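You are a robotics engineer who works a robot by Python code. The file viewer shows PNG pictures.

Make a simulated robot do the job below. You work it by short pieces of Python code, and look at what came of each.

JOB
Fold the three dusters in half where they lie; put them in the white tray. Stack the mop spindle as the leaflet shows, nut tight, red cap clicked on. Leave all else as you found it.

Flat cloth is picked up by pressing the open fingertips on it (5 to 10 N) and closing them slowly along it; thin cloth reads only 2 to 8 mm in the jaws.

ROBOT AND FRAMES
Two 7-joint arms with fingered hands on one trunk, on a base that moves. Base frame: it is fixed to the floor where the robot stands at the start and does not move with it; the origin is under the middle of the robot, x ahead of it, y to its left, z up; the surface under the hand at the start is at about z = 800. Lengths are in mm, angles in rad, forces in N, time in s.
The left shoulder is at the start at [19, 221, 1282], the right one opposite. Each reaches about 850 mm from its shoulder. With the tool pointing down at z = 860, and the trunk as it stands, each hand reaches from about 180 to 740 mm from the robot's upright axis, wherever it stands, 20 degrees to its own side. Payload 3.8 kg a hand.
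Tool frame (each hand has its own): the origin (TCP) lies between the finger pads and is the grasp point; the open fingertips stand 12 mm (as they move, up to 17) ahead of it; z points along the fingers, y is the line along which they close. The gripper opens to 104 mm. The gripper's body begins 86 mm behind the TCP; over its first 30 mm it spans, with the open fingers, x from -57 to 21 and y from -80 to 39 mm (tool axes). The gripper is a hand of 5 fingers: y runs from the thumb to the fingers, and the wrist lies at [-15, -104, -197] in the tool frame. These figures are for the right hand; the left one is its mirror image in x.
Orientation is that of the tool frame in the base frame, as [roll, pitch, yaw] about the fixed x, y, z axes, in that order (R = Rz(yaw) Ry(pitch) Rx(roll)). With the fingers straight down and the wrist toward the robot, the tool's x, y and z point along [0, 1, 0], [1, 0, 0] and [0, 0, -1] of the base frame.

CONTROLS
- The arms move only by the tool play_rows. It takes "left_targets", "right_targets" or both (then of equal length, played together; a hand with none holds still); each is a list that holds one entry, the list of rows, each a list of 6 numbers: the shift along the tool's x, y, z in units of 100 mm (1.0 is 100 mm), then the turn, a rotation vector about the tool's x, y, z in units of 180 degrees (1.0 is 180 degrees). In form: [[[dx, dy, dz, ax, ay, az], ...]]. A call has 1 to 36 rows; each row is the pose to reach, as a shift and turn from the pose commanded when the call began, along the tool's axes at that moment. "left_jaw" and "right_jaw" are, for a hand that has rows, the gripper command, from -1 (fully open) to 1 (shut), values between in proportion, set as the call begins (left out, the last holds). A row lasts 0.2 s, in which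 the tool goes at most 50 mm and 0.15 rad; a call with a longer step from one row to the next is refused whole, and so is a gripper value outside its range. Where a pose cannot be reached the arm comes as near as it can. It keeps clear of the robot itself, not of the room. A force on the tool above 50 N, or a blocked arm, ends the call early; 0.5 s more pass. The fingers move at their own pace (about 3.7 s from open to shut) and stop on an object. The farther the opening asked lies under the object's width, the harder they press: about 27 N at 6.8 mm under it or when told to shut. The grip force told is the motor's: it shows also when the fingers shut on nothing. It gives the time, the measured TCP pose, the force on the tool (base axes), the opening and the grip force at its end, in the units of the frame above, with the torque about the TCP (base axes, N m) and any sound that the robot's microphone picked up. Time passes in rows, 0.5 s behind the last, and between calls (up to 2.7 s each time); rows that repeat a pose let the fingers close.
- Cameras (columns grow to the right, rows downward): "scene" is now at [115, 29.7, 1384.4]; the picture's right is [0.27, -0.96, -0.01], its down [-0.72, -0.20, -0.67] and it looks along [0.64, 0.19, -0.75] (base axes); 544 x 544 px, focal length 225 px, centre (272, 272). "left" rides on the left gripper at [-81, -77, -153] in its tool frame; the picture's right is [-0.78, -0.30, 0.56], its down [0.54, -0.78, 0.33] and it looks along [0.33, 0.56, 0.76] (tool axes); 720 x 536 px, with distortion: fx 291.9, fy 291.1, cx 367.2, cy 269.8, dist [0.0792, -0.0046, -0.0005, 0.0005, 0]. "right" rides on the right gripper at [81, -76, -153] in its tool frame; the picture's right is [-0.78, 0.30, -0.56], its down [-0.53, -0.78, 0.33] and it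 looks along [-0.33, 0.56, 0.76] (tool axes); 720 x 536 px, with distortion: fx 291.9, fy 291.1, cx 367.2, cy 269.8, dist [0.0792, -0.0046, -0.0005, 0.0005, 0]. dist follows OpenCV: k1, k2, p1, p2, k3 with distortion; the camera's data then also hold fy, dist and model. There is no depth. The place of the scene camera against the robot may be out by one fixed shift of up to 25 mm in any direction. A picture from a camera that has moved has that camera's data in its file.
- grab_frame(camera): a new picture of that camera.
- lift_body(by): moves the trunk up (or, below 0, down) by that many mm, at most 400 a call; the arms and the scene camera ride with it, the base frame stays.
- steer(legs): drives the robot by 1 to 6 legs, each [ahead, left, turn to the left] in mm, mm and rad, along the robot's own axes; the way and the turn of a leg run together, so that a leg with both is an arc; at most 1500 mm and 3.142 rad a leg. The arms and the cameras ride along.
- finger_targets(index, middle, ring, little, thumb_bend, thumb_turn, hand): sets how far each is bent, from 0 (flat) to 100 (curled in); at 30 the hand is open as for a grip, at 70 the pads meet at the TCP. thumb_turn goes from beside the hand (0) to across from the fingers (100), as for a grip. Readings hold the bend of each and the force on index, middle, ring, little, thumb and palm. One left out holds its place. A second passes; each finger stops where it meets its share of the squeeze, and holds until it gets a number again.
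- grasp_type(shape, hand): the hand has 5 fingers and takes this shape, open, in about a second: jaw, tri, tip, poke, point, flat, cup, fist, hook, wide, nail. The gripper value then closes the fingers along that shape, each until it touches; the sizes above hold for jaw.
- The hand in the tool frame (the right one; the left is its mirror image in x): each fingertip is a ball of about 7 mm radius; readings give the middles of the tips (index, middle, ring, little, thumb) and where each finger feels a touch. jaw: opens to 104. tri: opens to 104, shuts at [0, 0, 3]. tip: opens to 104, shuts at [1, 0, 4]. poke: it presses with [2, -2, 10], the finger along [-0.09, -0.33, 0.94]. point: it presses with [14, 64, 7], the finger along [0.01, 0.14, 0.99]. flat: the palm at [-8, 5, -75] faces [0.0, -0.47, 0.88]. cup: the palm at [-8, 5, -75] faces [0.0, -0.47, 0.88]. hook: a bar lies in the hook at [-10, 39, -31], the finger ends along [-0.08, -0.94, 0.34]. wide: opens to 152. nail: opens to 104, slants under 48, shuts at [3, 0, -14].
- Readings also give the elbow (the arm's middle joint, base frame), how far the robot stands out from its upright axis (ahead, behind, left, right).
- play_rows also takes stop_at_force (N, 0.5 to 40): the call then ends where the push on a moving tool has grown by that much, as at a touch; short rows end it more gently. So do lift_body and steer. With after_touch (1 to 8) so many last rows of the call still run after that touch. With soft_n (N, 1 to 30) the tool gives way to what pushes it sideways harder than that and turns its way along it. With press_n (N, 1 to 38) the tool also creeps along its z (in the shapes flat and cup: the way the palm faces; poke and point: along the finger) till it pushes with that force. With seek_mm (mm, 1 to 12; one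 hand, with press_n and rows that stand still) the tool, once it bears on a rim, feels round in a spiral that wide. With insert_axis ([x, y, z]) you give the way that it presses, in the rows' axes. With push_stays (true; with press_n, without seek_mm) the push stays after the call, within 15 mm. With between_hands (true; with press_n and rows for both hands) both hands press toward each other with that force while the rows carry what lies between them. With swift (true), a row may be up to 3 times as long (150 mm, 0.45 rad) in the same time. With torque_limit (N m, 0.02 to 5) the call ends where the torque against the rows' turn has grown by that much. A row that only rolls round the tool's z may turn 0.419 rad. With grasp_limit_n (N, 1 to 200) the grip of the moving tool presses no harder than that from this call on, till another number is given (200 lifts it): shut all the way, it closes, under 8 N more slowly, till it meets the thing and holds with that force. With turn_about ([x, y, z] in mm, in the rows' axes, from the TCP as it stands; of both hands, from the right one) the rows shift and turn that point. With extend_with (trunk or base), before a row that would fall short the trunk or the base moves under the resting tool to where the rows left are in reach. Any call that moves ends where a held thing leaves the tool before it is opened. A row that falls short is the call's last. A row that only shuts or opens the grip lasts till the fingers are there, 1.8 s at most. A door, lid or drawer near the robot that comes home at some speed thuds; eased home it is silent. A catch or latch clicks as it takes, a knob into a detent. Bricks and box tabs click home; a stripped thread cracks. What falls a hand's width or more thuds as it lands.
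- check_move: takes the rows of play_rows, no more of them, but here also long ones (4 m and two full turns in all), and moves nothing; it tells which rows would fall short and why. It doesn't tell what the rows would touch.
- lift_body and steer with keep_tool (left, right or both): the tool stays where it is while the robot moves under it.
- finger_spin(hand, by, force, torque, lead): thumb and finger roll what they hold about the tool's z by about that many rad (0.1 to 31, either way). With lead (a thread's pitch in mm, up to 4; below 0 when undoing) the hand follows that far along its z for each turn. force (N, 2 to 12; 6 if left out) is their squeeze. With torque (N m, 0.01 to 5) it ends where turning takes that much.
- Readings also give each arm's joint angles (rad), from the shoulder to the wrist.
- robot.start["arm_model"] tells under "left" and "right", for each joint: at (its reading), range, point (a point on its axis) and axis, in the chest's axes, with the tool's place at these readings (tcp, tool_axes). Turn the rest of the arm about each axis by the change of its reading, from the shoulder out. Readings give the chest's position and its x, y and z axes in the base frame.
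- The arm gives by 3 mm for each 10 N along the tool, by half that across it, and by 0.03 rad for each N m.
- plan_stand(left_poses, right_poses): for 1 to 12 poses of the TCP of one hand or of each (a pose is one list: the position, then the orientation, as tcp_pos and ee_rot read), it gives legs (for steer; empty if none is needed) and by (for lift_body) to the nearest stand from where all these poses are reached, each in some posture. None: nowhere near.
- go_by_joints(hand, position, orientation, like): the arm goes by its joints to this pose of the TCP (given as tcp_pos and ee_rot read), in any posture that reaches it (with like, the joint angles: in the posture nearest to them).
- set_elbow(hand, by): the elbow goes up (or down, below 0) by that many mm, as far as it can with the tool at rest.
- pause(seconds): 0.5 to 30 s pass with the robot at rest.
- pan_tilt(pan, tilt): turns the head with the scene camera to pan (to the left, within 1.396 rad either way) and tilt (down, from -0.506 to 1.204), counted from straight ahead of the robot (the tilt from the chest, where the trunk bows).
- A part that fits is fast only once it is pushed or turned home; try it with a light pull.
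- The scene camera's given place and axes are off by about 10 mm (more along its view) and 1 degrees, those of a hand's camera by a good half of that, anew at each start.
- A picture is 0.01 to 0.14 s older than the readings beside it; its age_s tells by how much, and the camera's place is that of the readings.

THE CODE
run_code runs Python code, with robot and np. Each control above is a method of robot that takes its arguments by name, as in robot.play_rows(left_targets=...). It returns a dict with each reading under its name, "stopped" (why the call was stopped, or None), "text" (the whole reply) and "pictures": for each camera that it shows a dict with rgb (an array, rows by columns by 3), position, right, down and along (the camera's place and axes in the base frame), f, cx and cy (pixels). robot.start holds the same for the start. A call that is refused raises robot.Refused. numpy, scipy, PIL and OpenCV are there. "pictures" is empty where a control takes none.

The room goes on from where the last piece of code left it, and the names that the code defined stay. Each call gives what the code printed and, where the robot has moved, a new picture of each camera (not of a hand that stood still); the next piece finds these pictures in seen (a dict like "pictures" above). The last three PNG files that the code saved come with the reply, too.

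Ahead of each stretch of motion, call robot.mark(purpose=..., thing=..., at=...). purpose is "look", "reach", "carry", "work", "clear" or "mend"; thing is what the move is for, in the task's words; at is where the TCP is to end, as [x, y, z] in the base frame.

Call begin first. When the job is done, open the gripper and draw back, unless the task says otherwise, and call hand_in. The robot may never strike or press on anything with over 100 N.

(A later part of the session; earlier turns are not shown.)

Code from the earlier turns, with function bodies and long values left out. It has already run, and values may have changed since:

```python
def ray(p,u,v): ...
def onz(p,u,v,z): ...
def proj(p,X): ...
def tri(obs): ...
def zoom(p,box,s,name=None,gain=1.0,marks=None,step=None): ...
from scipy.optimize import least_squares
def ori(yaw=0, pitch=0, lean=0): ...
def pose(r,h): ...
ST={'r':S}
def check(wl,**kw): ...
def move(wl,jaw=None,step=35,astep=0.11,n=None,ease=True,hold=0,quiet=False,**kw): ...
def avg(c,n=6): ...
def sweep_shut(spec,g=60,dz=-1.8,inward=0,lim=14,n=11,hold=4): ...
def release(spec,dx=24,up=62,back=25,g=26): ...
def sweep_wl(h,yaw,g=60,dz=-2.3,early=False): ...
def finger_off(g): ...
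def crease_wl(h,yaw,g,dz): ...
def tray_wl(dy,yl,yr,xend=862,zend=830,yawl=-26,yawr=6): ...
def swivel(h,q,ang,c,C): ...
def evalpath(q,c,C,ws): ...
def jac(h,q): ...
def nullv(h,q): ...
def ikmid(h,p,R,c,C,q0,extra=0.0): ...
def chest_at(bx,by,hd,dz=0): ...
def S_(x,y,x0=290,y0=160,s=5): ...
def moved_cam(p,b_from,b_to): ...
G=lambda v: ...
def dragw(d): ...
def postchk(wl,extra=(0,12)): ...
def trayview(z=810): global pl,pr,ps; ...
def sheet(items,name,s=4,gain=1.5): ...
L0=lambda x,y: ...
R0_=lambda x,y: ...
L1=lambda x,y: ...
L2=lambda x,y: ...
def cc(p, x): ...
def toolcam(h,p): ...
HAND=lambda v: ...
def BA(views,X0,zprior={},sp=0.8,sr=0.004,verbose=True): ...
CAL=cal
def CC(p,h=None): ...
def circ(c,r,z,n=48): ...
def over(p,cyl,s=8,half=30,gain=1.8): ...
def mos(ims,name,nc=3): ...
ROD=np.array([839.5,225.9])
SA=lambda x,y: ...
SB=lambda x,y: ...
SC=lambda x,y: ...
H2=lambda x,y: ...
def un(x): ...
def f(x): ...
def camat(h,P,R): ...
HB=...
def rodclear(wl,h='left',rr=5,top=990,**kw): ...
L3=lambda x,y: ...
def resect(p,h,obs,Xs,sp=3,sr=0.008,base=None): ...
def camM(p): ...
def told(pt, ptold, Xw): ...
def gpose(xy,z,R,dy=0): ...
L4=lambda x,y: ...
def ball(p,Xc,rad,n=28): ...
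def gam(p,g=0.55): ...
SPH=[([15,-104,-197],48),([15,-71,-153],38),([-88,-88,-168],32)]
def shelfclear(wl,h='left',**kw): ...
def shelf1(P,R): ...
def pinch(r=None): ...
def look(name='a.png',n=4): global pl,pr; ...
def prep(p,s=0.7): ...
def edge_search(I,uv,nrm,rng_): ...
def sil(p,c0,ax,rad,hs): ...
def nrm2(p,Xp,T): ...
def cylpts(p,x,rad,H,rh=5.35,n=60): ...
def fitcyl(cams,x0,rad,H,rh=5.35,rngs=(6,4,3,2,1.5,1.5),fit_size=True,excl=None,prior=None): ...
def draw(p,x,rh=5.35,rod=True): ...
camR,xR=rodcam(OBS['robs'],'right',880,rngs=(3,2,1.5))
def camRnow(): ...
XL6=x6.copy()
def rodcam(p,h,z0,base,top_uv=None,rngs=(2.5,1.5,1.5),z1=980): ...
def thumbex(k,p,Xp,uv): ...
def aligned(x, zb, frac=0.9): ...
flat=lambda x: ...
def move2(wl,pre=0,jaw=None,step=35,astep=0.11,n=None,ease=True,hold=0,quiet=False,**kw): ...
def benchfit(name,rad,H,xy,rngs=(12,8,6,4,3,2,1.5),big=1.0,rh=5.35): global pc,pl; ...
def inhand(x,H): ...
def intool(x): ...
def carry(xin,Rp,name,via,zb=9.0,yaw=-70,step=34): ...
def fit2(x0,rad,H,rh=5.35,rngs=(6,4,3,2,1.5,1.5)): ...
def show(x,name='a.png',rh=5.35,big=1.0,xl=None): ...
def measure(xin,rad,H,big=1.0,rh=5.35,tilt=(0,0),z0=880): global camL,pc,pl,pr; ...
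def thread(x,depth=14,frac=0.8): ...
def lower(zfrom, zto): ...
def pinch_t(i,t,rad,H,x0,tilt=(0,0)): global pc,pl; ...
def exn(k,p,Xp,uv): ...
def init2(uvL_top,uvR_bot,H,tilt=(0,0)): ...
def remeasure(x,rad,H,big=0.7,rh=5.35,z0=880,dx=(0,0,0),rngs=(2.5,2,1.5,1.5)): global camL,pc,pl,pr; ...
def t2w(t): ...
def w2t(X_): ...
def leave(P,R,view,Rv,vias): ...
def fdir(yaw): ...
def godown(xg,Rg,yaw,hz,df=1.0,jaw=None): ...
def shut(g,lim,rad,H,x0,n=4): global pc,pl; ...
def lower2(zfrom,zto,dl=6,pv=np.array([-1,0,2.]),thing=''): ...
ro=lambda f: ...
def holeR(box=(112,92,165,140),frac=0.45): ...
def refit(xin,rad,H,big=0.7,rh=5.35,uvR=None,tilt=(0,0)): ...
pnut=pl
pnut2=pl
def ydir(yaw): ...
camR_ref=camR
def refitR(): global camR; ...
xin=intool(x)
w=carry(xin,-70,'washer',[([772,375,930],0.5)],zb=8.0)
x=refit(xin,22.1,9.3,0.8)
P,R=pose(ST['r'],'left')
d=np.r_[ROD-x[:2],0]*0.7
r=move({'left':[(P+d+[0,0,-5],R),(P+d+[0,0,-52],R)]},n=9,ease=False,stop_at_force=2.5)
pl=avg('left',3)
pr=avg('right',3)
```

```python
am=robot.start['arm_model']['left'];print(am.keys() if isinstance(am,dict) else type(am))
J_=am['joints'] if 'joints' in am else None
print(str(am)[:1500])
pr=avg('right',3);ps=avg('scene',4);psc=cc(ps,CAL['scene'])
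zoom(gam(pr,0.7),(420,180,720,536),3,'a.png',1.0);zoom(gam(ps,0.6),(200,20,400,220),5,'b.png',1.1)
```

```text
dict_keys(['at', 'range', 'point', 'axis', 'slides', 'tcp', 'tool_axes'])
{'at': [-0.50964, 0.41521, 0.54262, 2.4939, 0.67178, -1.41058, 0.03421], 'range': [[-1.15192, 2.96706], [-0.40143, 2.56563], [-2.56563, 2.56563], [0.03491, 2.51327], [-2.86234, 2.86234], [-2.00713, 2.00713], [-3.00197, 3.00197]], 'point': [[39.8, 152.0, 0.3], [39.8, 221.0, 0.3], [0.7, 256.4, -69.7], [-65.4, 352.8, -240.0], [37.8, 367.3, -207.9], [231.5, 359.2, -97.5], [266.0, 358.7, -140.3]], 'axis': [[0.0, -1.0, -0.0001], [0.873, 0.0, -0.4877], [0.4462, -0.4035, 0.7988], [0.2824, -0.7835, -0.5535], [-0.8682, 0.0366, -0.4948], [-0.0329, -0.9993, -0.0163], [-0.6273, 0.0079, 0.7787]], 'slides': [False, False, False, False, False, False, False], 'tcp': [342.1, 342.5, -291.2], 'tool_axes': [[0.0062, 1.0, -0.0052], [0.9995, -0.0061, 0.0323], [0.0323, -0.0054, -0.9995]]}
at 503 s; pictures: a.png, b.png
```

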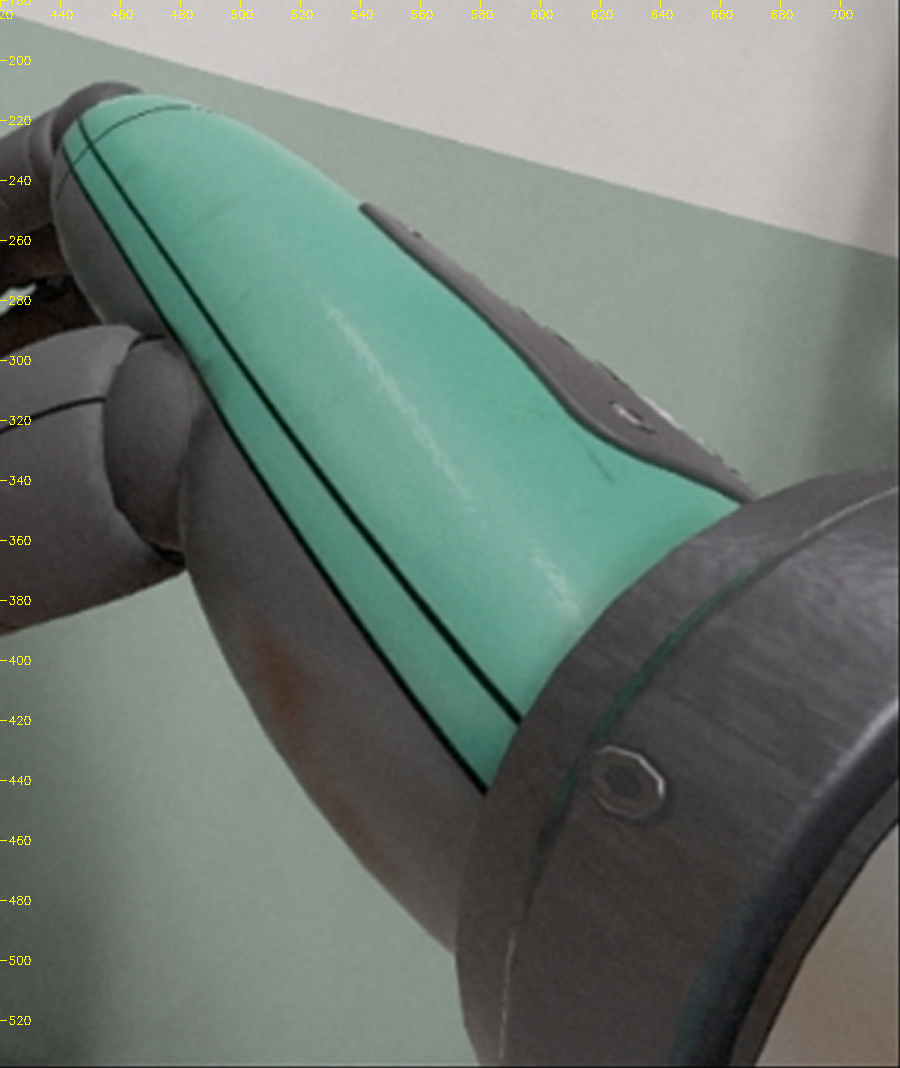

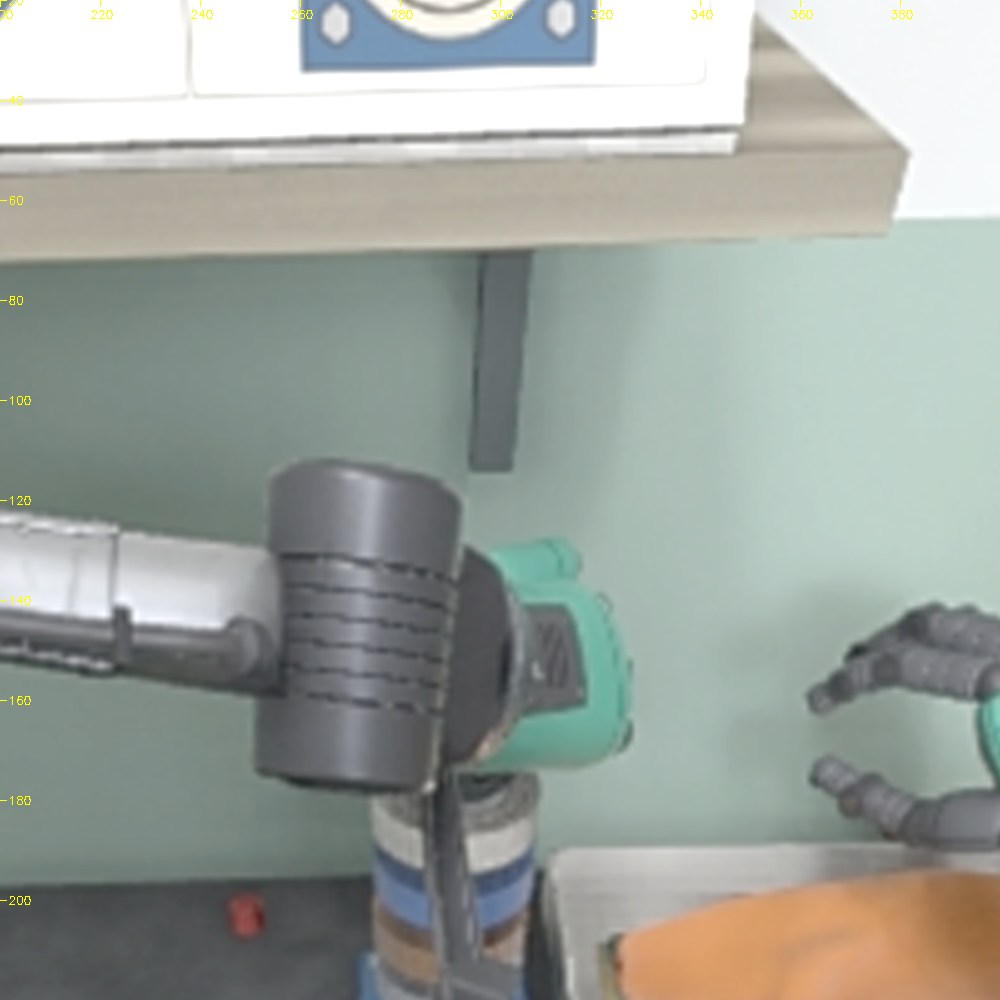

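```python
Pr,Rr=pose(ST['r'],'right');prc=cc(pr,CAL['right']);W0=np.array([-15,-104,-197.]);ax7=np.array([0,0.602,0.799]);ax7/=np.linalg.norm(ax7)
def rayt(u,v): o,d=ray(prc,u,v);return Rr.T@(o-Pr),Rr.T@d
rim=[(668,347),(645,360),(620,385),(600,410),(582,445),(573,480),(574,510),(695,338)]
def f(y):
    o_=[]
    for uv in rim:
        o,d=rayt(*uv);c=W0+y[0]*ax7;t=((c-o)@ax7)/(d@ax7);o_.append(np.linalg.norm(o+t*d-c)-y[1])
    return o_
s=least_squares(f,[90,30]);print(s.x,np.round(s.fun,1),W0+s.x[0]*ax7)
for uv in [(465,211),(500,220),(540,247),(600,288),(640,318),(668,341),(720,338)]:
    o,d=rayt(*uv);print(uv,[(o+(xx-o[0])/d[0]*d).round(0)[1:].tolist() for xx in (-15,-5)])
# wrist joint size from the scene camera
P,R=pose(ST['r'],'left');Wl=P+R@np.array([15,-104,-197.]);print('wrist px',proj(psc,Wl),'dist',np.linalg.norm(Wl-psc['position']))
for uv in [(253,145),(290,150),(272,113),(268,177)]:
    o,d=ray(psc,*uv);print(uv,np.linalg.norm(np.cross(Wl-o,d)).round(1))
# shelf lower front edge: scene + right camera
print(tri([(psc,378.3,66.8),(camR,376,0)]))
for uv in [(200,72),(300,69.8),(378.3,66.8)]:
    o,d=ray(psc,*uv);print([(o+(xx-o[0])/d[0]*d).round(1) for xx in (745,749,753)])
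```

```text
[86.4  26.91] [-0.4 -0.1 -0.4 -0.   0.3  0.7  0.7 -0.8] [ -15.    -52.01 -127.99]
(465, 211) [[78.0, -57.0], [61.0, -68.0]]
(500, 220) [[51.0, -83.0], [37.0, -91.0]]
(540, 247) [[21.0, -103.0], [10.0, -108.0]]
(600, 288) [[-7.0, -120.0], [-14.0, -124.0]]
(640, 318) [[-20.0, -128.0], [-26.0, -131.0]]
(668, 341) [[-27.0, -132.0], [-33.0, -134.0]]
(720, 338) [[-27.0, -140.0], [-33.0, -141.0]]
wrist px [[270.59 148.09]] dist 331.1614895855527
(253, 145) 22.8
(290, 150) 25.1
(272, 113) 37.0
(268, 177) 34.6
(array([ 832.84,  105.8 , 1127.42]), [4.0, 4.0])
[array([ 745. ,  360.6, 1151.5]), array([ 749. ,  361.5, 1150.5]), array([ 753. ,  362.3, 1149.5])]
[array([ 745. ,  236.2, 1150.7]), array([ 749. ,  235.6, 1149.7]), array([ 753. ,  235.1, 1148.7])]
[array([ 745. ,  137.7, 1151.3]), array([ 749. ,  136.1, 1150.3]), array([ 753. ,  134.5, 1149.3])]
at 503 s; pictures: none, as the robot has not moved
```

```python
c1=cc(pnut,CAL['left']);c2=cc(pnut2,CAL['left'])
top=[(503,128.3),(523,133),(537.5,155),(540,187),(530.5,217),(513.5,232),(495,234),(480,224),(470.5,205),(467.7,183),(472.5,159),(484,139.5)]
bot={0:(529,125),1:(552,129),2:(568,150),3:(570.8,181),4:(558.5,211),5:(540,226)}
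def model(y,k,z): a=y[3]+y[7]*k*np.pi/6;return np.array([y[0]+y[2]*np.cos(a),y[1]+y[2]*np.sin(a),z])
best=None
for sg in (1,-1):
  for a0 in np.arange(0,6.28,0.5):
    def f(y):
        y=np.r_[y,0,sg];o=[proj(c1,model(y,k,y[4]))[0]-uv for k,uv in enumerate(top)]+[proj(c1,model(y,k,y[4]-y[5]))[0]-uv for k,uv in bot.items()]
        o.append(proj(c2,np.r_[y[:2],y[4]])[0]-[390,111]);return np.concatenate(o)
    s=least_squares(f,[760,360,17,a0,812,11])
    if best is None or s.cost<best.cost: best=s;bs=sg
y=best.x;print(y.round(2),bs,best.cost,'corner angle mod 30',np.degrees(y[3])%30)
print('hole r',[np.linalg.norm(onz(c1,*uv,y[4])[:2]-y[:2]).round(2) for uv in ((499.5,168.3),(498,200.5),(487.7,186),(509.3,184))])
zoom(gam(pnut2,0.55),(350,0,510,210),4,'a.png',1.3)
```

```text
[757.09 359.18  16.89   4.42 815.     9.92] -1 5.065825255204805 corner angle mod 30 13.16525045209002
hole r [np.float64(5.19), np.float64(5.21), np.float64(5.26), np.float64(4.96)]
at 503 s; pictures: a.png
```

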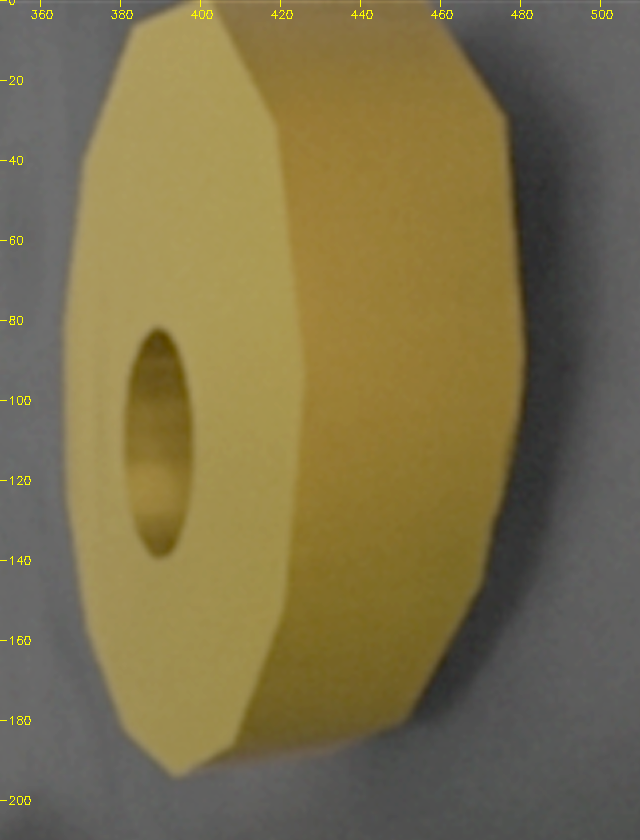

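```python
NUT=y.copy();P,R=pose(ST['r'],'left');Rg=ori(-62,0,50);Pg=gpose(NUT[:2],799+11.5,Rg);view=Pg+[-9,-5,30]
w={'left':[(P+[-20,-7,6],R),(P+[-58,-10,14],R),(P+[-84,45,2],R),([748,335,895],Rg),(view,Rg)]};check(w,step=30)
robot.mark(purpose="reach",thing="nut",at=[float(v) for v in Pg])
r=move2(w,pre=3,jaw=53,step=30);print(r['left_fingertips'])
xg=benchfit('a.png',16.7,10,NUT[:2],rngs=(8,6,4,3,2,1.5),rh=5.15) if False else None
pl=avg('left',5);pc=cc(pl,CAL['left'])
xg=fitcyl([pc],np.r_[NUT[:2],804.5,0,0],16.7,10,5.15,rngs=(6,4,3,2,1.5),fit_size=False,prior=lambda x:x[3:5]/0.03);print(xg.round(2));inhand(xg,10)
m=proj(pc,xg[:3])[0];zoom(gam(pl,0.6),(m[0]-45,m[1]-45,m[0]+45,m[1]+45),9,'a.png',1.3,marks=draw(pc,xg,5.15,rod=False))
ps=avg('scene',4);psc=cc(ps,CAL['scene']);zoom(gam(ps,0.6),(110,170,330,330),4,'b.png',1.1)
```

```text
14 rows; every row is in reach
left fingertips at the last pose, as now bent (base frame): [[760.0, 334.0, 839.0], [711.0, 337.0, 886.0], [714.0, 341.0, 903.0], [717.0, 344.0, 915.0], [734.0, 380.0, 840.0]]
  left maxerr 0.0 q [ 1.57  0.89 -2.06  2.13  0.01 -1.1   0.72] elbow [ 539.  671. 1129.] post 453
t 507.3 stopped: None | base [212.4, 294.5, -0.203] chest [217.3, 296.3, 1170.8]
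  left [745.7, 354.0, 842.4] [3.139, -0.871, 0.489] F [0.0, 0.8, -1.3] T [-0.08, -0.17, -0.1] gap 53.0 grip 0.1 ff [0.0, 0.0, 0.0, 0.1, 0.1, 0.0] el [537.9, 672.0, 1129.2]
  * left joints allow a turn about the tool's z of : [4.014, -2.967]
  * stops so far : 1
[[0.1, 33.8, 4.5], [8.6, -4.2, -48.0], [25.4, -7.5, -54.5], [36.0, -7.2, -62.6], [0.2, -34.9, 2.8]]
[757.98 358.83 803.52  -0.01  -0.01  16.7   10.  ]
part centre (f,y,up) from TCP [ 13.1   1.5 -33.9] tilt f,y [-0.01  0.01]
at 507 s; pictures: scene, left, a.png, b.png
```

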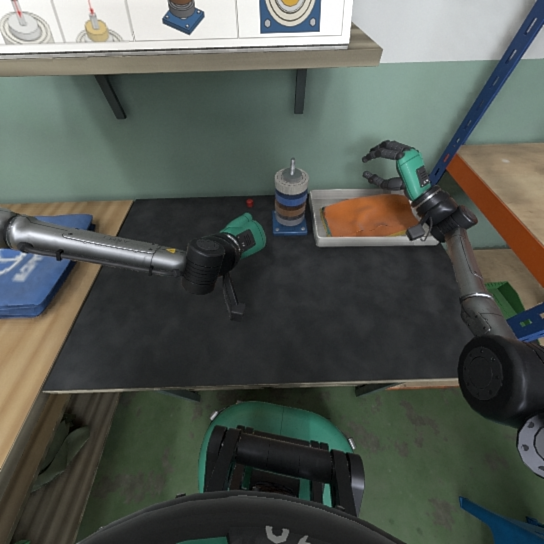

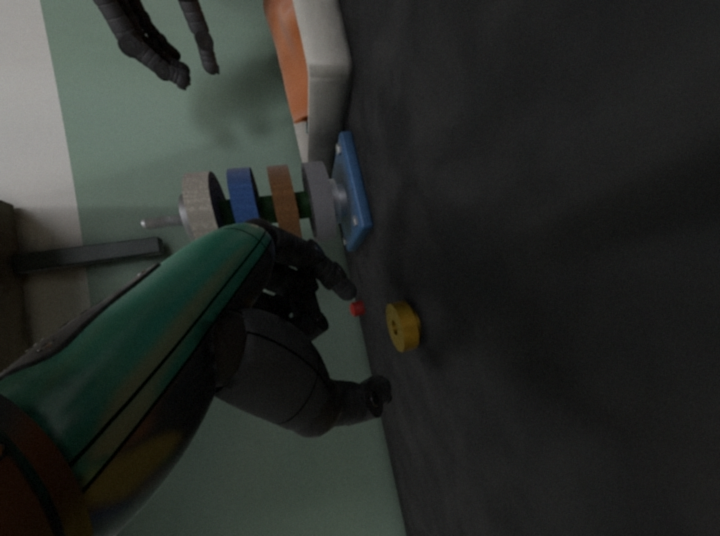

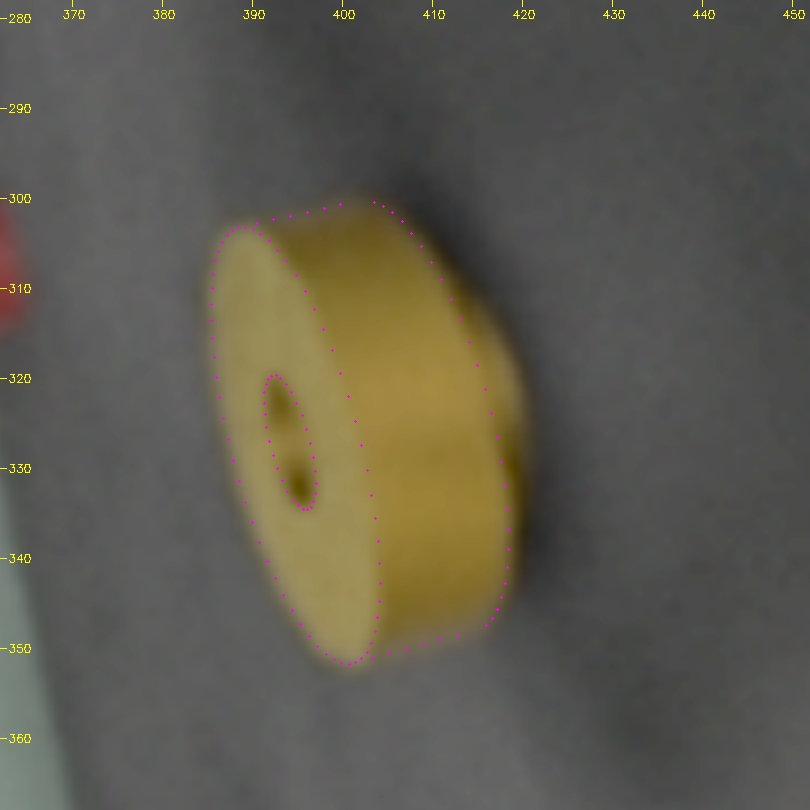

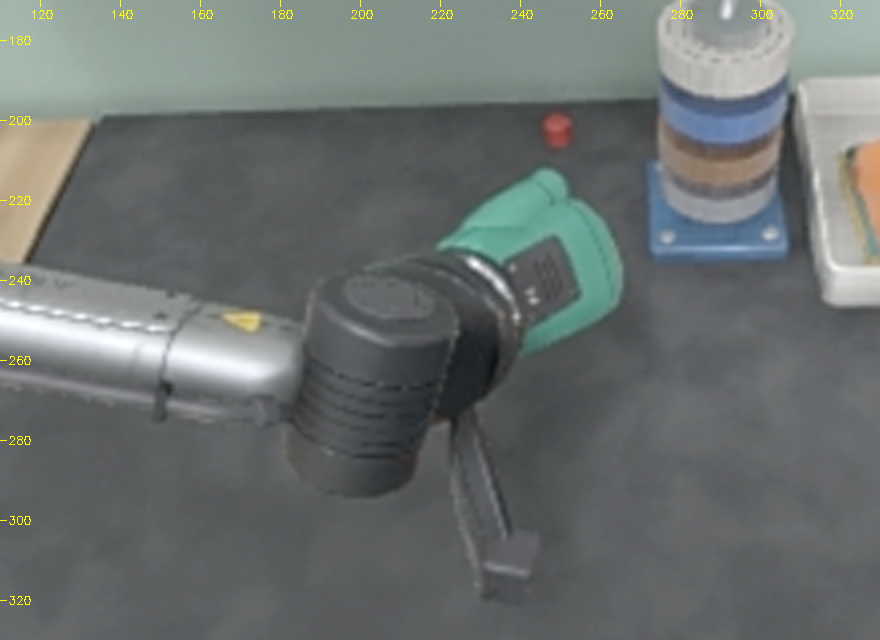

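```python
P,R=pose(ST['r'],'left');Wl=P+R@np.array([15,-104,-197.]);A=R@ax7
for uv in [(203,236),(212,234.5),(220,233),(228,233),(222,275.3),(229,271),(235,265),(239.5,259)]:
    o,d=ray(psc,*uv);n_=np.cross(A,d);n_/=np.linalg.norm(n_);dist=(o-Wl)@n_
    M=np.array([A,-d,n_]).T;s_=np.linalg.solve(M,o-Wl)[0];print(uv,'r %.1f s %.1f'%(dist,s_))
for uv in [(186,243),(225,250),(181.5,280),(214,287),(198,294)]:
    o,d=ray(psc,*uv);print(uv,np.linalg.norm(np.cross(Wl-o,d)).round(1))
zoom(gam(ps,0.5),(170,210,270,310),9,'b.png',1.1,marks=proj(psc,np.array([Wl+A*s for s in range(0,100,10)])))
```

```text
(203, 236) r 35.8 s 40.0
(212, 234.5) r 31.2 s 66.5
(220, 233) r 26.7 s 93.2
(228, 233) r 19.3 s 120.5
(222, 275.3) r -29.1 s 15.2
(229, 271) r -32.2 s 36.1
(235, 265) r -32.4 s 61.9
(239.5, 259) r -30.7 s 87.9
(186, 243) 38.3
(225, 250) 38.8
(181.5, 280) 34.8
(214, 287) 34.7
(198, 294) 40.9
at 507 s; pictures: b.png
```

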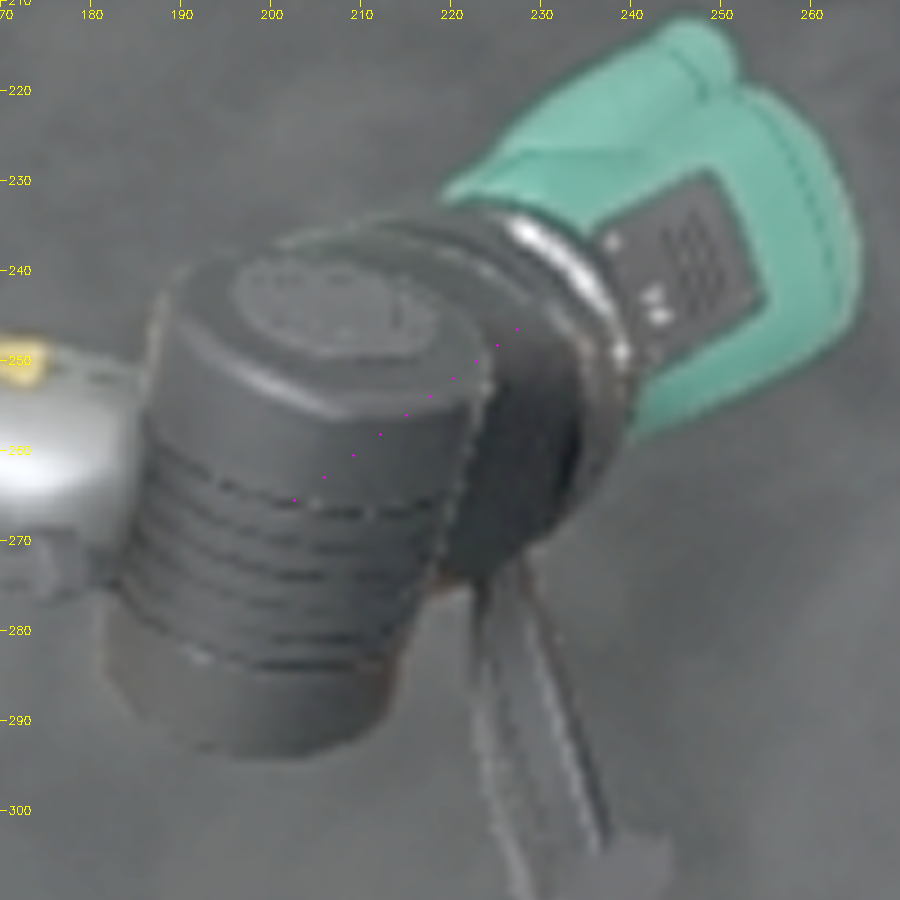

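```python
Pg=gpose(xg[:2]+0.0*fdir(-62)+0.8*ydir(-62),xg[2]+5+1.4+0.3,Rg);print(Pg)
r=move({'left':[(Pg+[-1,-0.4,12],Rg),(Pg,Rg)]},n=5,quiet=True);print(r['left_tcp_pos'],r['left_wrist_force'],r['left_finger forces'])
x=shut(22,14,16.7,10,xg,n=5)
```

```text
[756.33 357.05 812.15]
[756.3, 357.0, 811.8] [-0.5, 0.4, -1.0] [0.2, 0.0, 0.1, 0.0, 0.0, 0.0]
t 510.6 stopped: None | base [212.4, 294.5, -0.203] chest [217.3, 296.2, 1170.8]
  left [756.1, 357.2, 811.9] [-3.133, -0.876, 0.482] F [-0.5, 0.4, -1.0] T [-0.04, -0.16, -0.04] gap 29.4 grip 14.0 ff [11.5, 0.1, 0.0, 0.1, 11.7, 0.0] el [541.2, 665.0, 1115.0]
  * left_mean force : [-0.48, 0.4, -0.93]
  * left_touch : [[-0.7, 14.9, 3.8], None, None, None, [0.3, -17.4, 3.0]]
  * right_mean force : [-1.72, 0.53, 1.84]
  * left joints allow a turn about the tool's z of : [4.014, -3.316]
  * stops so far : 1
[[-1.1, 19.3, 2.5], [7.5, -3.3, -57.7], [25.1, -5.8, -63.8], [36.5, -6.3, -70.4], [0.2, -22.8, 2.9]] [61.0, 100.0, 100.0, 100.0, 58.0, 100.0]
[757.22 360.04 803.61  -0.01  -0.02  16.7   10.  ]
part centre (f,y,up) from TCP [ 2.3 -2.  -3.3] tilt f,y [-0.02  0.02]
  touch 0 [ 2.5 14.9 -3.1] tip [ 1.2 19.3 -2.6]
  touch 4 [  2.5 -17.4  -1.6] tip [  2.4 -22.8  -1.6]
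at 511 s; pictures: scene, left, a.png
```

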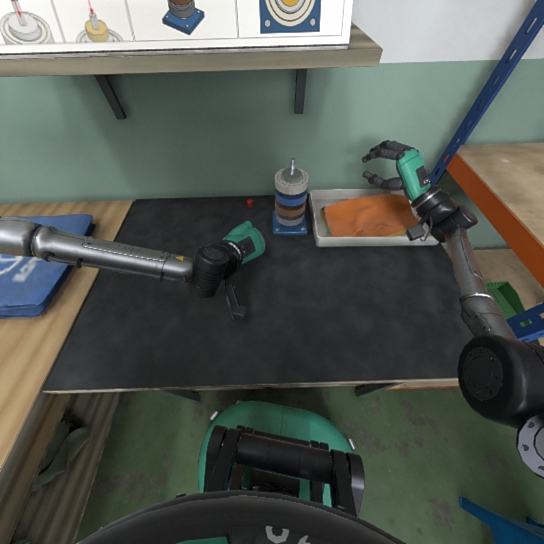

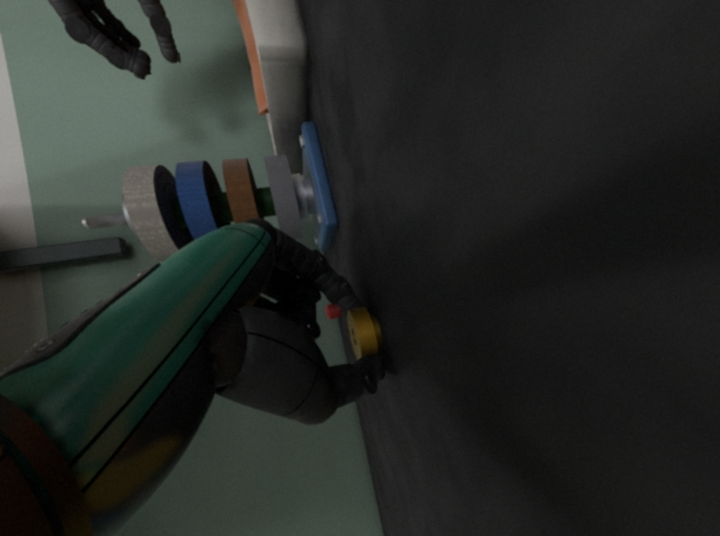

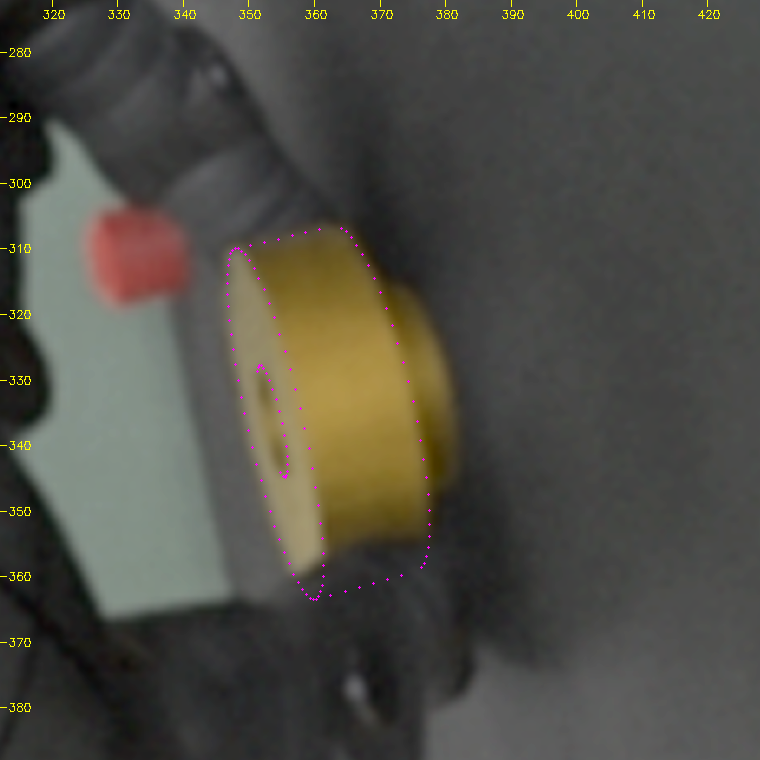

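```python
ZR=957;xin=intool(x);xb=intool(x-np.r_[0,0,6,0,0,0,0]);w=carry(xb,-62,'nut',[([762,325,925],0.5)],zb=7.0,yaw=-68);check(w,step=30)
r=move(w,step=30)
x=remeasure(np.r_[ROD,997.5,0,0],16.7,10,0.7,rh=0,z0=957,rngs=(4,3,2,1.5)) if False else None
pl=avg('left',4);pr=avg('right',4);pc=cc(pl,CAL['left']);refitR();camL,xl=rodcam(pl,'left',957,XL6);print(xl)
look()
```

```text
shelf 11
13 rows; every row is in reach
left fingertips at the last pose, as now bent (base frame): [[851.0, 212.0, 1002.0], [805.0, 216.0, 1048.0], [810.0, 221.0, 1065.0], [813.0, 223.0, 1078.0], [836.0, 250.0, 1002.0]]
  left maxerr 0.0 q [ 1.86  0.56 -1.83  1.77  0.63 -0.98  0.33] elbow [ 581.  582. 1203.] post 474
t 513.6 stopped: None | base [212.4, 294.5, -0.203] chest [217.3, 296.2, 1171.8]
  left [842.8, 228.3, 1004.2] [-3.133, -0.871, 0.383] F [-0.6, 0.6, -1.7] T [-0.08, -0.16, -0.07] gap 28.9 grip 13.8 ff [12.4, 0.0, 0.0, 0.1, 12.4, 0.0] el [581.1, 582.0, 1203.0]
  * left_touch : [[0.0, 14.6, 2.9], None, None, None, [-2.2, -15.9, 2.9]]
  * left joints allow a turn about the tool's z of : [2.967, -2.793]
  * stops so far : 1
[-0.01  0.   -0.   -0.01]
at 514 s; pictures: scene, left, a.png
```

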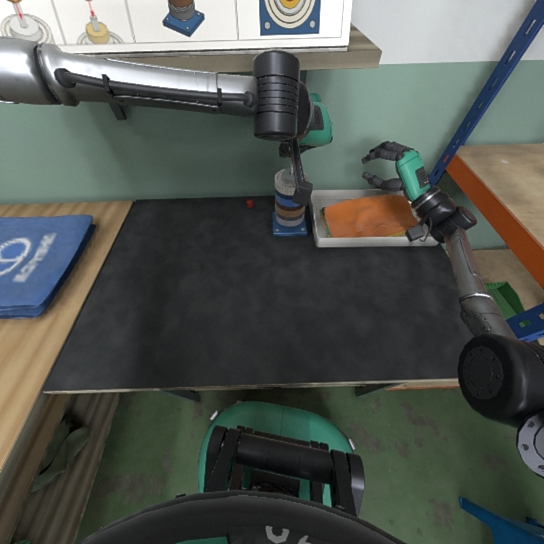

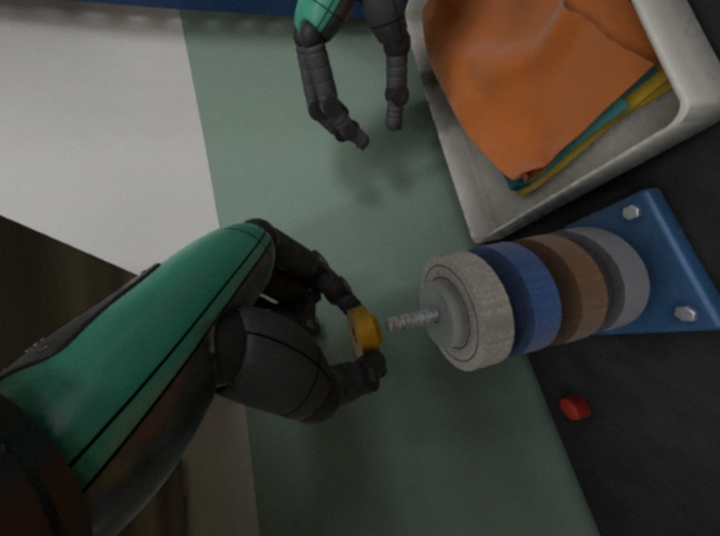

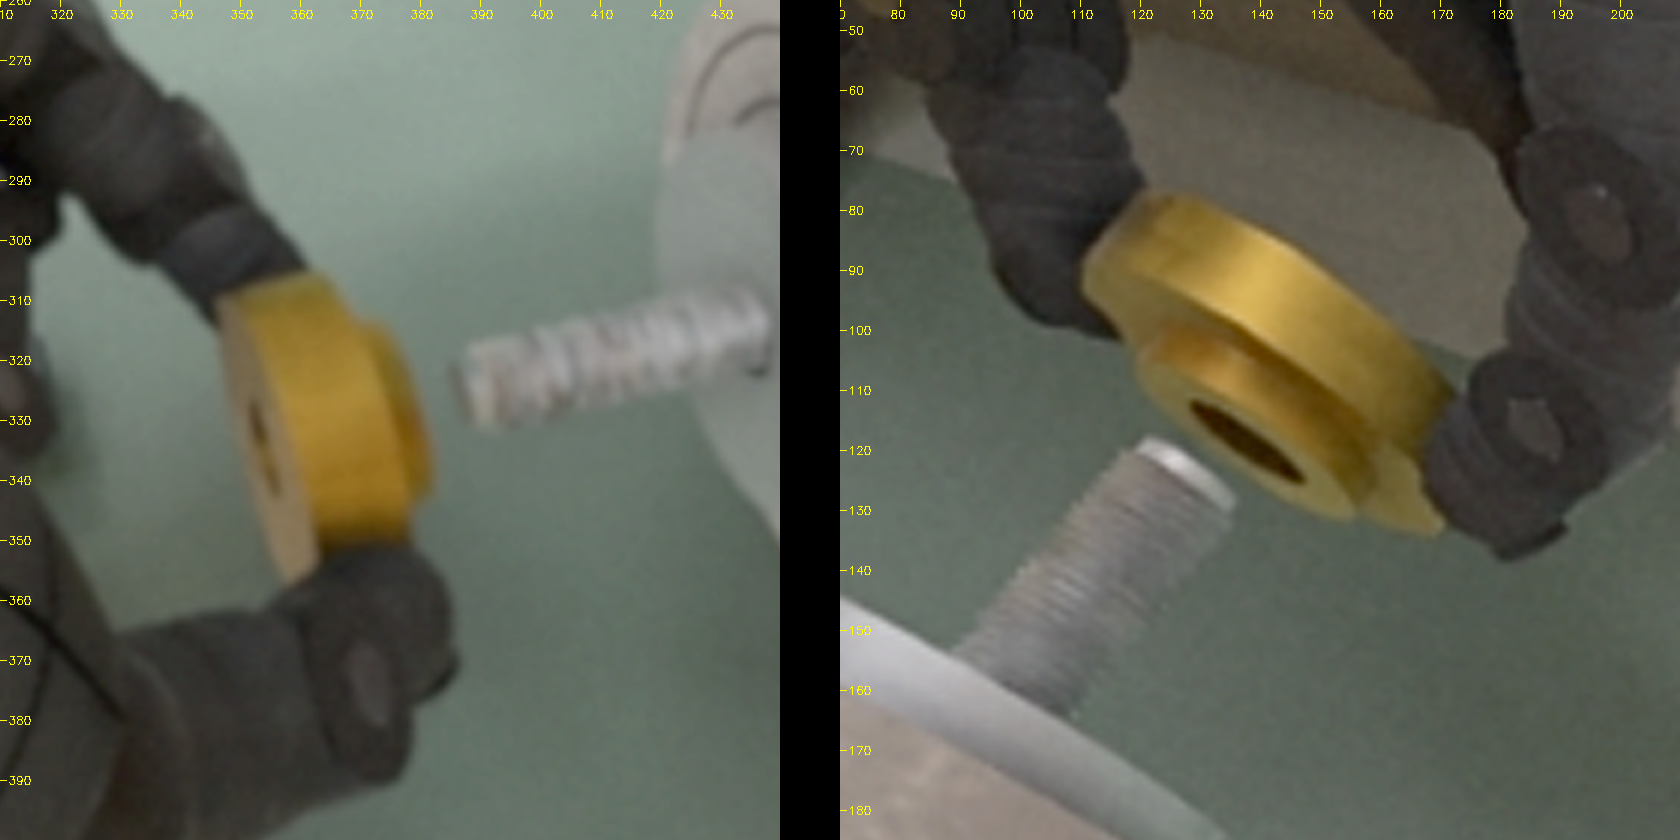

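```python
def nutpts(p,y):
    # y: boss bottom centre(3), tilt(2), boss r, boss h, body r
    ax=np.array([y[3],y[4],1.]);ax/=np.linalg.norm(ax)
    A,Ta,Va=cylpts(p,np.r_[y[:3]+ax*y[6],y[3:5]],y[7],10,5.15);B,Tb,Vb=cylpts(p,y[:5],y[5],y[6],5.15)
    Va=Va.copy();Vb=Vb.copy();Va[60:90]=False;Vb[90:180]=False;Vb[180:]=False
    e=p['position']-A[:60];Va[:60]&=((A[:60]-(y[:3]+ax*y[6]))*e).sum(1)/np.linalg.norm(e,axis=1)>-0.35*y[7]
    return np.vstack([A,B]),np.vstack([Ta,Tb]),np.r_[Va,Vb]
def fitnut(y0,rngs=(3,2.5,2,1.5,1.5),fix=False):
    cams=[camL,camR];Is=[prep(p) for p in cams];x=np.r_[y0,0,0,0].astype(float)
    xs=lambda x,k: x[:8]+(np.r_[0,0,x[8],x[9],x[10],0,0,0] if k==0 else 0)
    for rg in rngs:
        D=[]
        for k,(p,I) in enumerate(zip(cams,Is)):
            Xp,T,V=nutpts(p,xs(x,k));uv,n=nrm2(p,Xp,T);d,g=edge_search(I,uv,n,rg);V&=~thumbex(k,p,Xp,uv)
            D.append((uv+d[:,None]*n,n,np.minimum(g/0.8,1)*V))
        def f(x):
            o=[w_*((proj(p,nutpts(p,xs(x,k))[0])-tg)*n).sum(1) for k,(p,(tg,n,w_)) in enumerate(zip(cams,D))]
            return np.concatenate(o+[[(x[5]-y0[5])/1,(x[6]-y0[6])/1,(x[7]-y0[7])/0.2,x[8]/4,x[9]/0.02,x[10]/0.02],(x[:3]-y0[:3])/20,(x[3:5]-y0[3:5])/0.5])
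        x=least_squares(f,x,loss='cauchy',f_scale=0.5*rg,x_scale=[1,1,1,.03,.03,1,1,1,1,.03,.03]).x
    mk=[];hw=49
    for k,p in enumerate(cams):
        Xp,T,V=nutpts(p,xs(x,k));m=proj(p,x[:3]+[0,0,4])[0]
        mk.append(zoom(gam(p,0.7),(m[0]-hw,m[1]-hw,m[0]+hw,m[1]+hw),8.5,None,1.2,marks=np.vstack([proj(p,Xp[V]),proj(p,sil(p,np.r_[ROD,0.],np.array([0,0,1.]),4.85,np.arange(957,984,2.5))[0])])))
    mos(mk,'a.png',2);print(x.round(3),'offset',(x[:2]-ROD).round(2));return x[:8]
y=init2([353.8,335],[138,118.7],15.5);print(y)
xn=fitnut(np.r_[y,0,0,10,5.5,16.7])
```

```text
res [-0.6 -0.1 -0.5  0.4]
[841.99 226.19 992.01]
[841.72 225.81 992.25   0.01   0.05   9.84   4.72  16.78   0.12   0.01  -0.  ] offset [ 2.22 -0.1 ]
at 514 s; pictures: a.png
```

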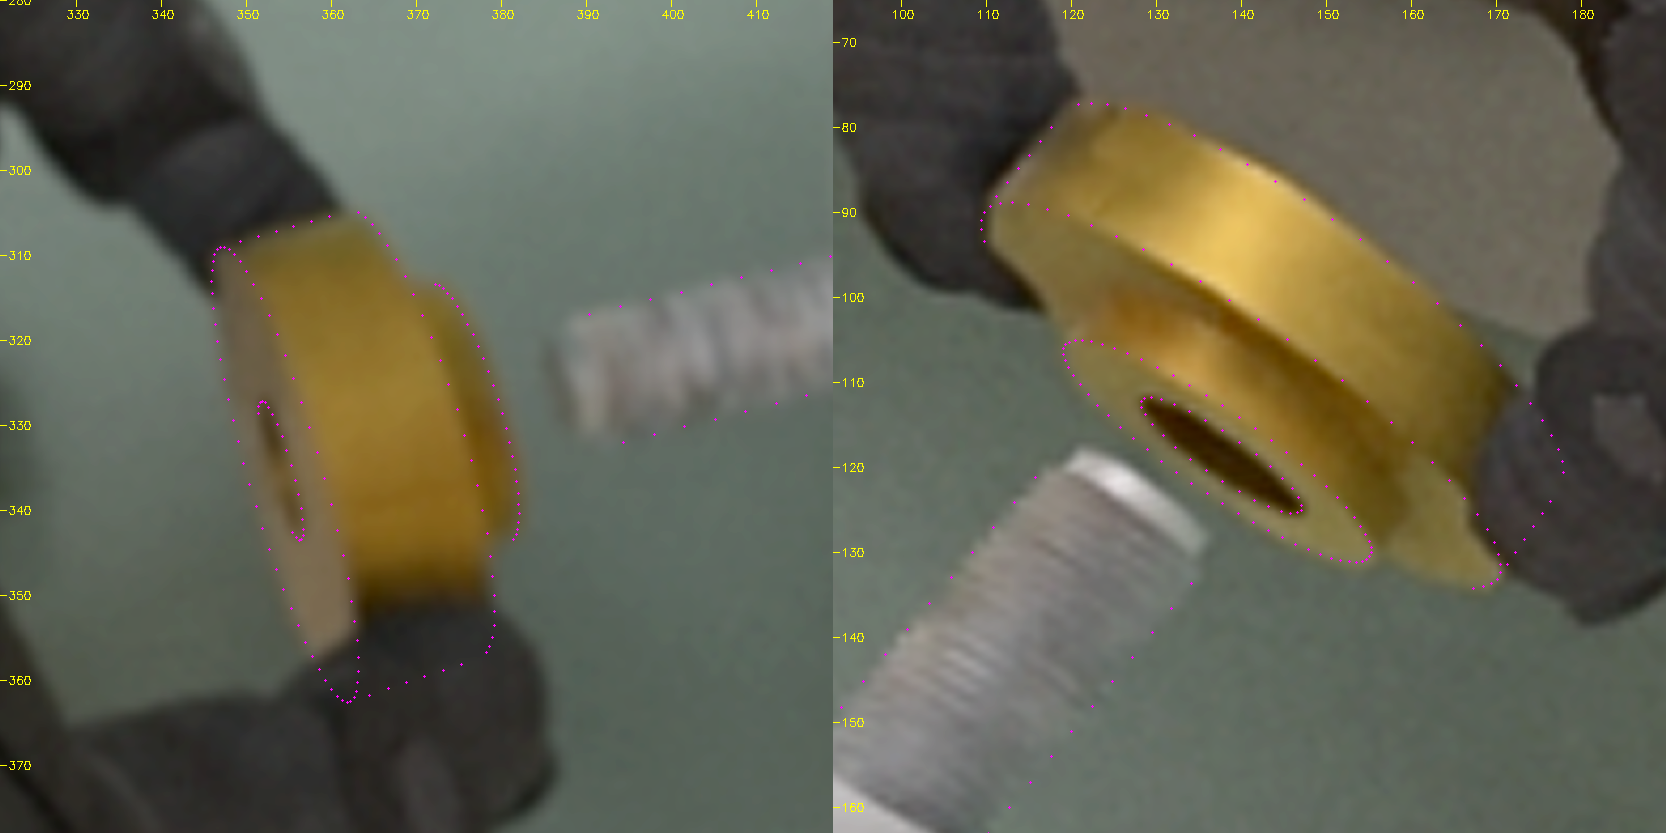

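```python
Pa,Ra=aligned(xn,989.5,0.9);print(shelf1(Pa,Ra))
r=move({'left':[(Pa,Ra)]},n=2,quiet=True);P,R=pose(r,'left');print('aim',Pa.round(1),'got',P,r['left_wrist_force'])
d=(Pa-P)*[0.6,0.6,0]
r=move({'left':[(P+d+[0,0,-3],R),(P+d+[0,0,-24],R)]},n=8,ease=False,stop_at_force=3);zb=989.5+pose(r,'left')[0][2]-Pa[2];print('bottom',zb)
pl=avg('left',4);pr=avg('right',4);look()
```

```text
13.853810297604035
aim [ 840.5  227.8 1001.3] got [ 839.8  228.3 1001.6] [-0.7, 0.4, -1.8]
t 516.4 stopped: None | base [212.4, 294.5, -0.203] chest [216.9, 296.1, 1172.3]
  left [839.8, 227.2, 977.5] [-3.074, -0.896, 0.335] F [-0.7, 0.5, -1.5] T [-0.06, -0.14, -0.06] gap 28.2 grip 14.2 ff [12.0, 0.0, 0.0, 0.0, 11.8, 0.1] el [583.9, 573.1, 1195.9]
  * left_touch : [[-0.4, 14.2, 2.7], None, None, None, [1.2, -16.3, 3.7]]
  * left joints allow a turn about the tool's z of : [2.443, -2.793]
  * stops so far : 1
bottom 965.6569496311287
at 516 s; pictures: scene, left, a.png
```

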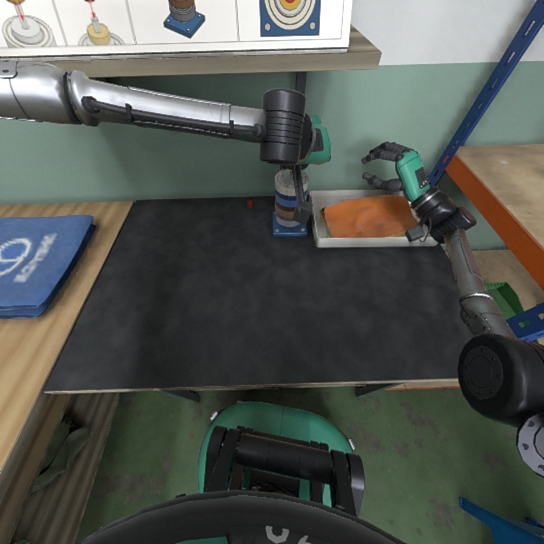

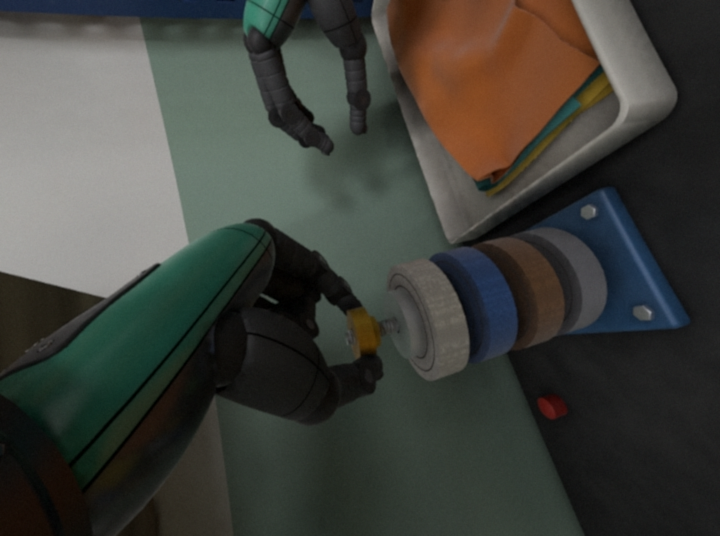

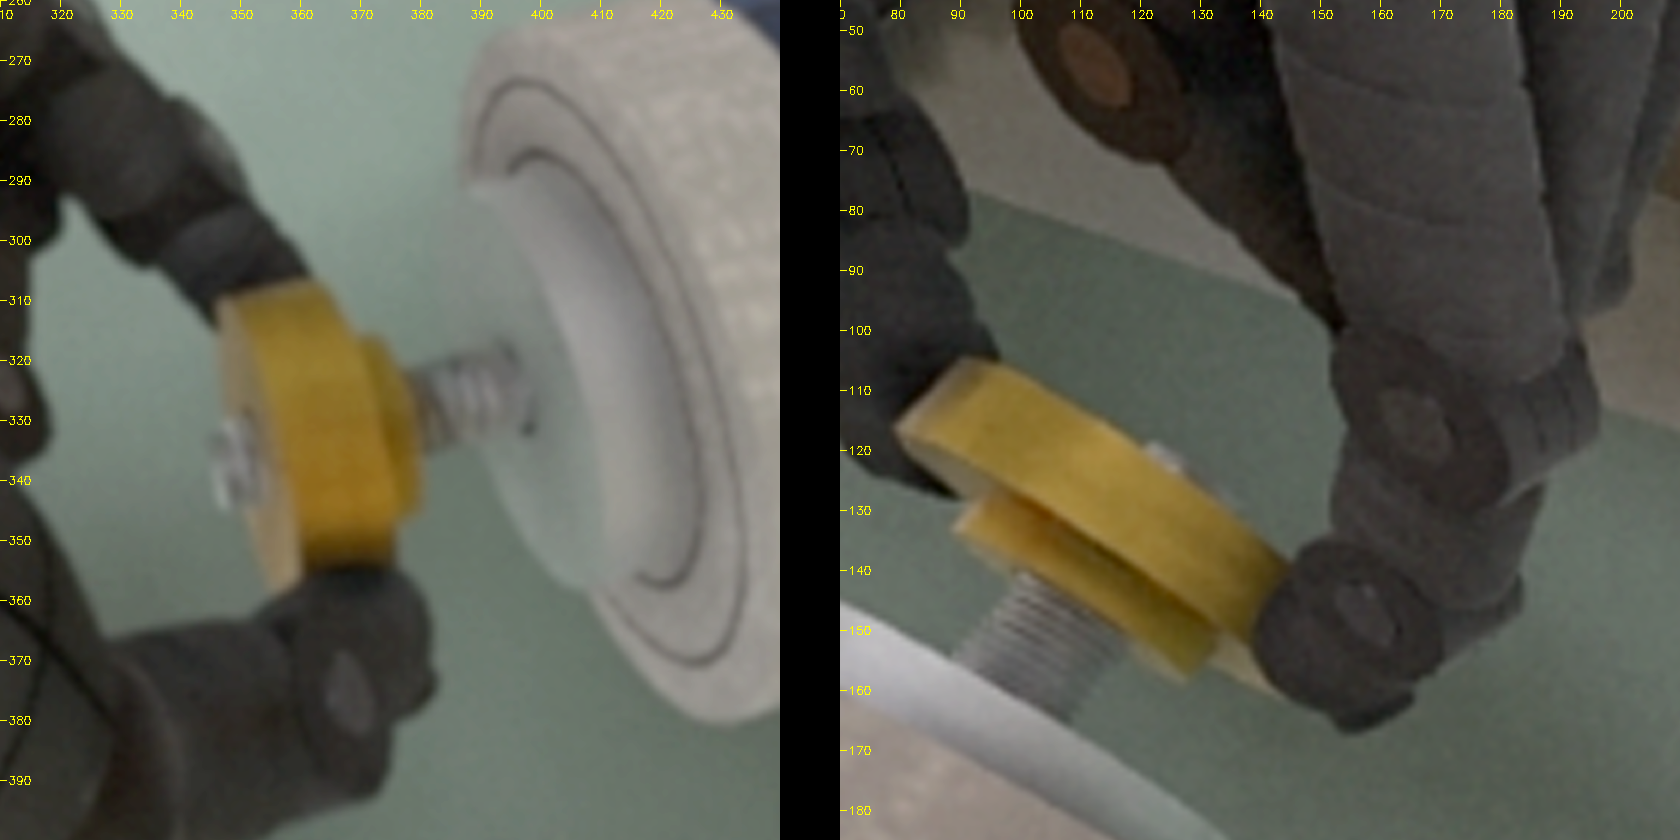

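```python
P,R=pose(ST['r'],'left')
r=move({'left':[(P+[0,0,-17],R)]},n=6,ease=False,stop_at_force=3);zb=989.5+pose(r,'left')[0][2]-Pa[2];print('bottom',zb)
look()
```

```text
t 517.9 stopped: stopped in row 5 (left hand): the force on the tool changed by as much as was asked; the commanded pose now lies on the row's line, as far along as the tool got | base [212.4, 294.5, -0.203] chest [216.8, 296.2, 1172.2]
  left [840.8, 227.4, 970.0] [-3.077, -0.896, 0.337] F [-0.8, 0.2, -1.3] T [-0.09, -0.15, -0.07] gap 28.3 grip 14.0 ff [12.4, 0.0, 0.1, 0.0, 12.4, 0.0] el [584.0, 572.0, 1191.0]
  * left_touch : [[-0.2, 15.1, 3.1], None, None, None, [0.2, -16.8, 3.4]]
  * left joints allow a turn about the tool's z of : [2.443, -2.793]
  * stops so far : 1
  * stopped in row 5 (left hand) : the force on the tool changed by as much as was asked; the commanded pose now lies on the row's line, as far along as the tool got
bottom 958.1569496311287
at 518 s; pictures: scene, left, a.png
```

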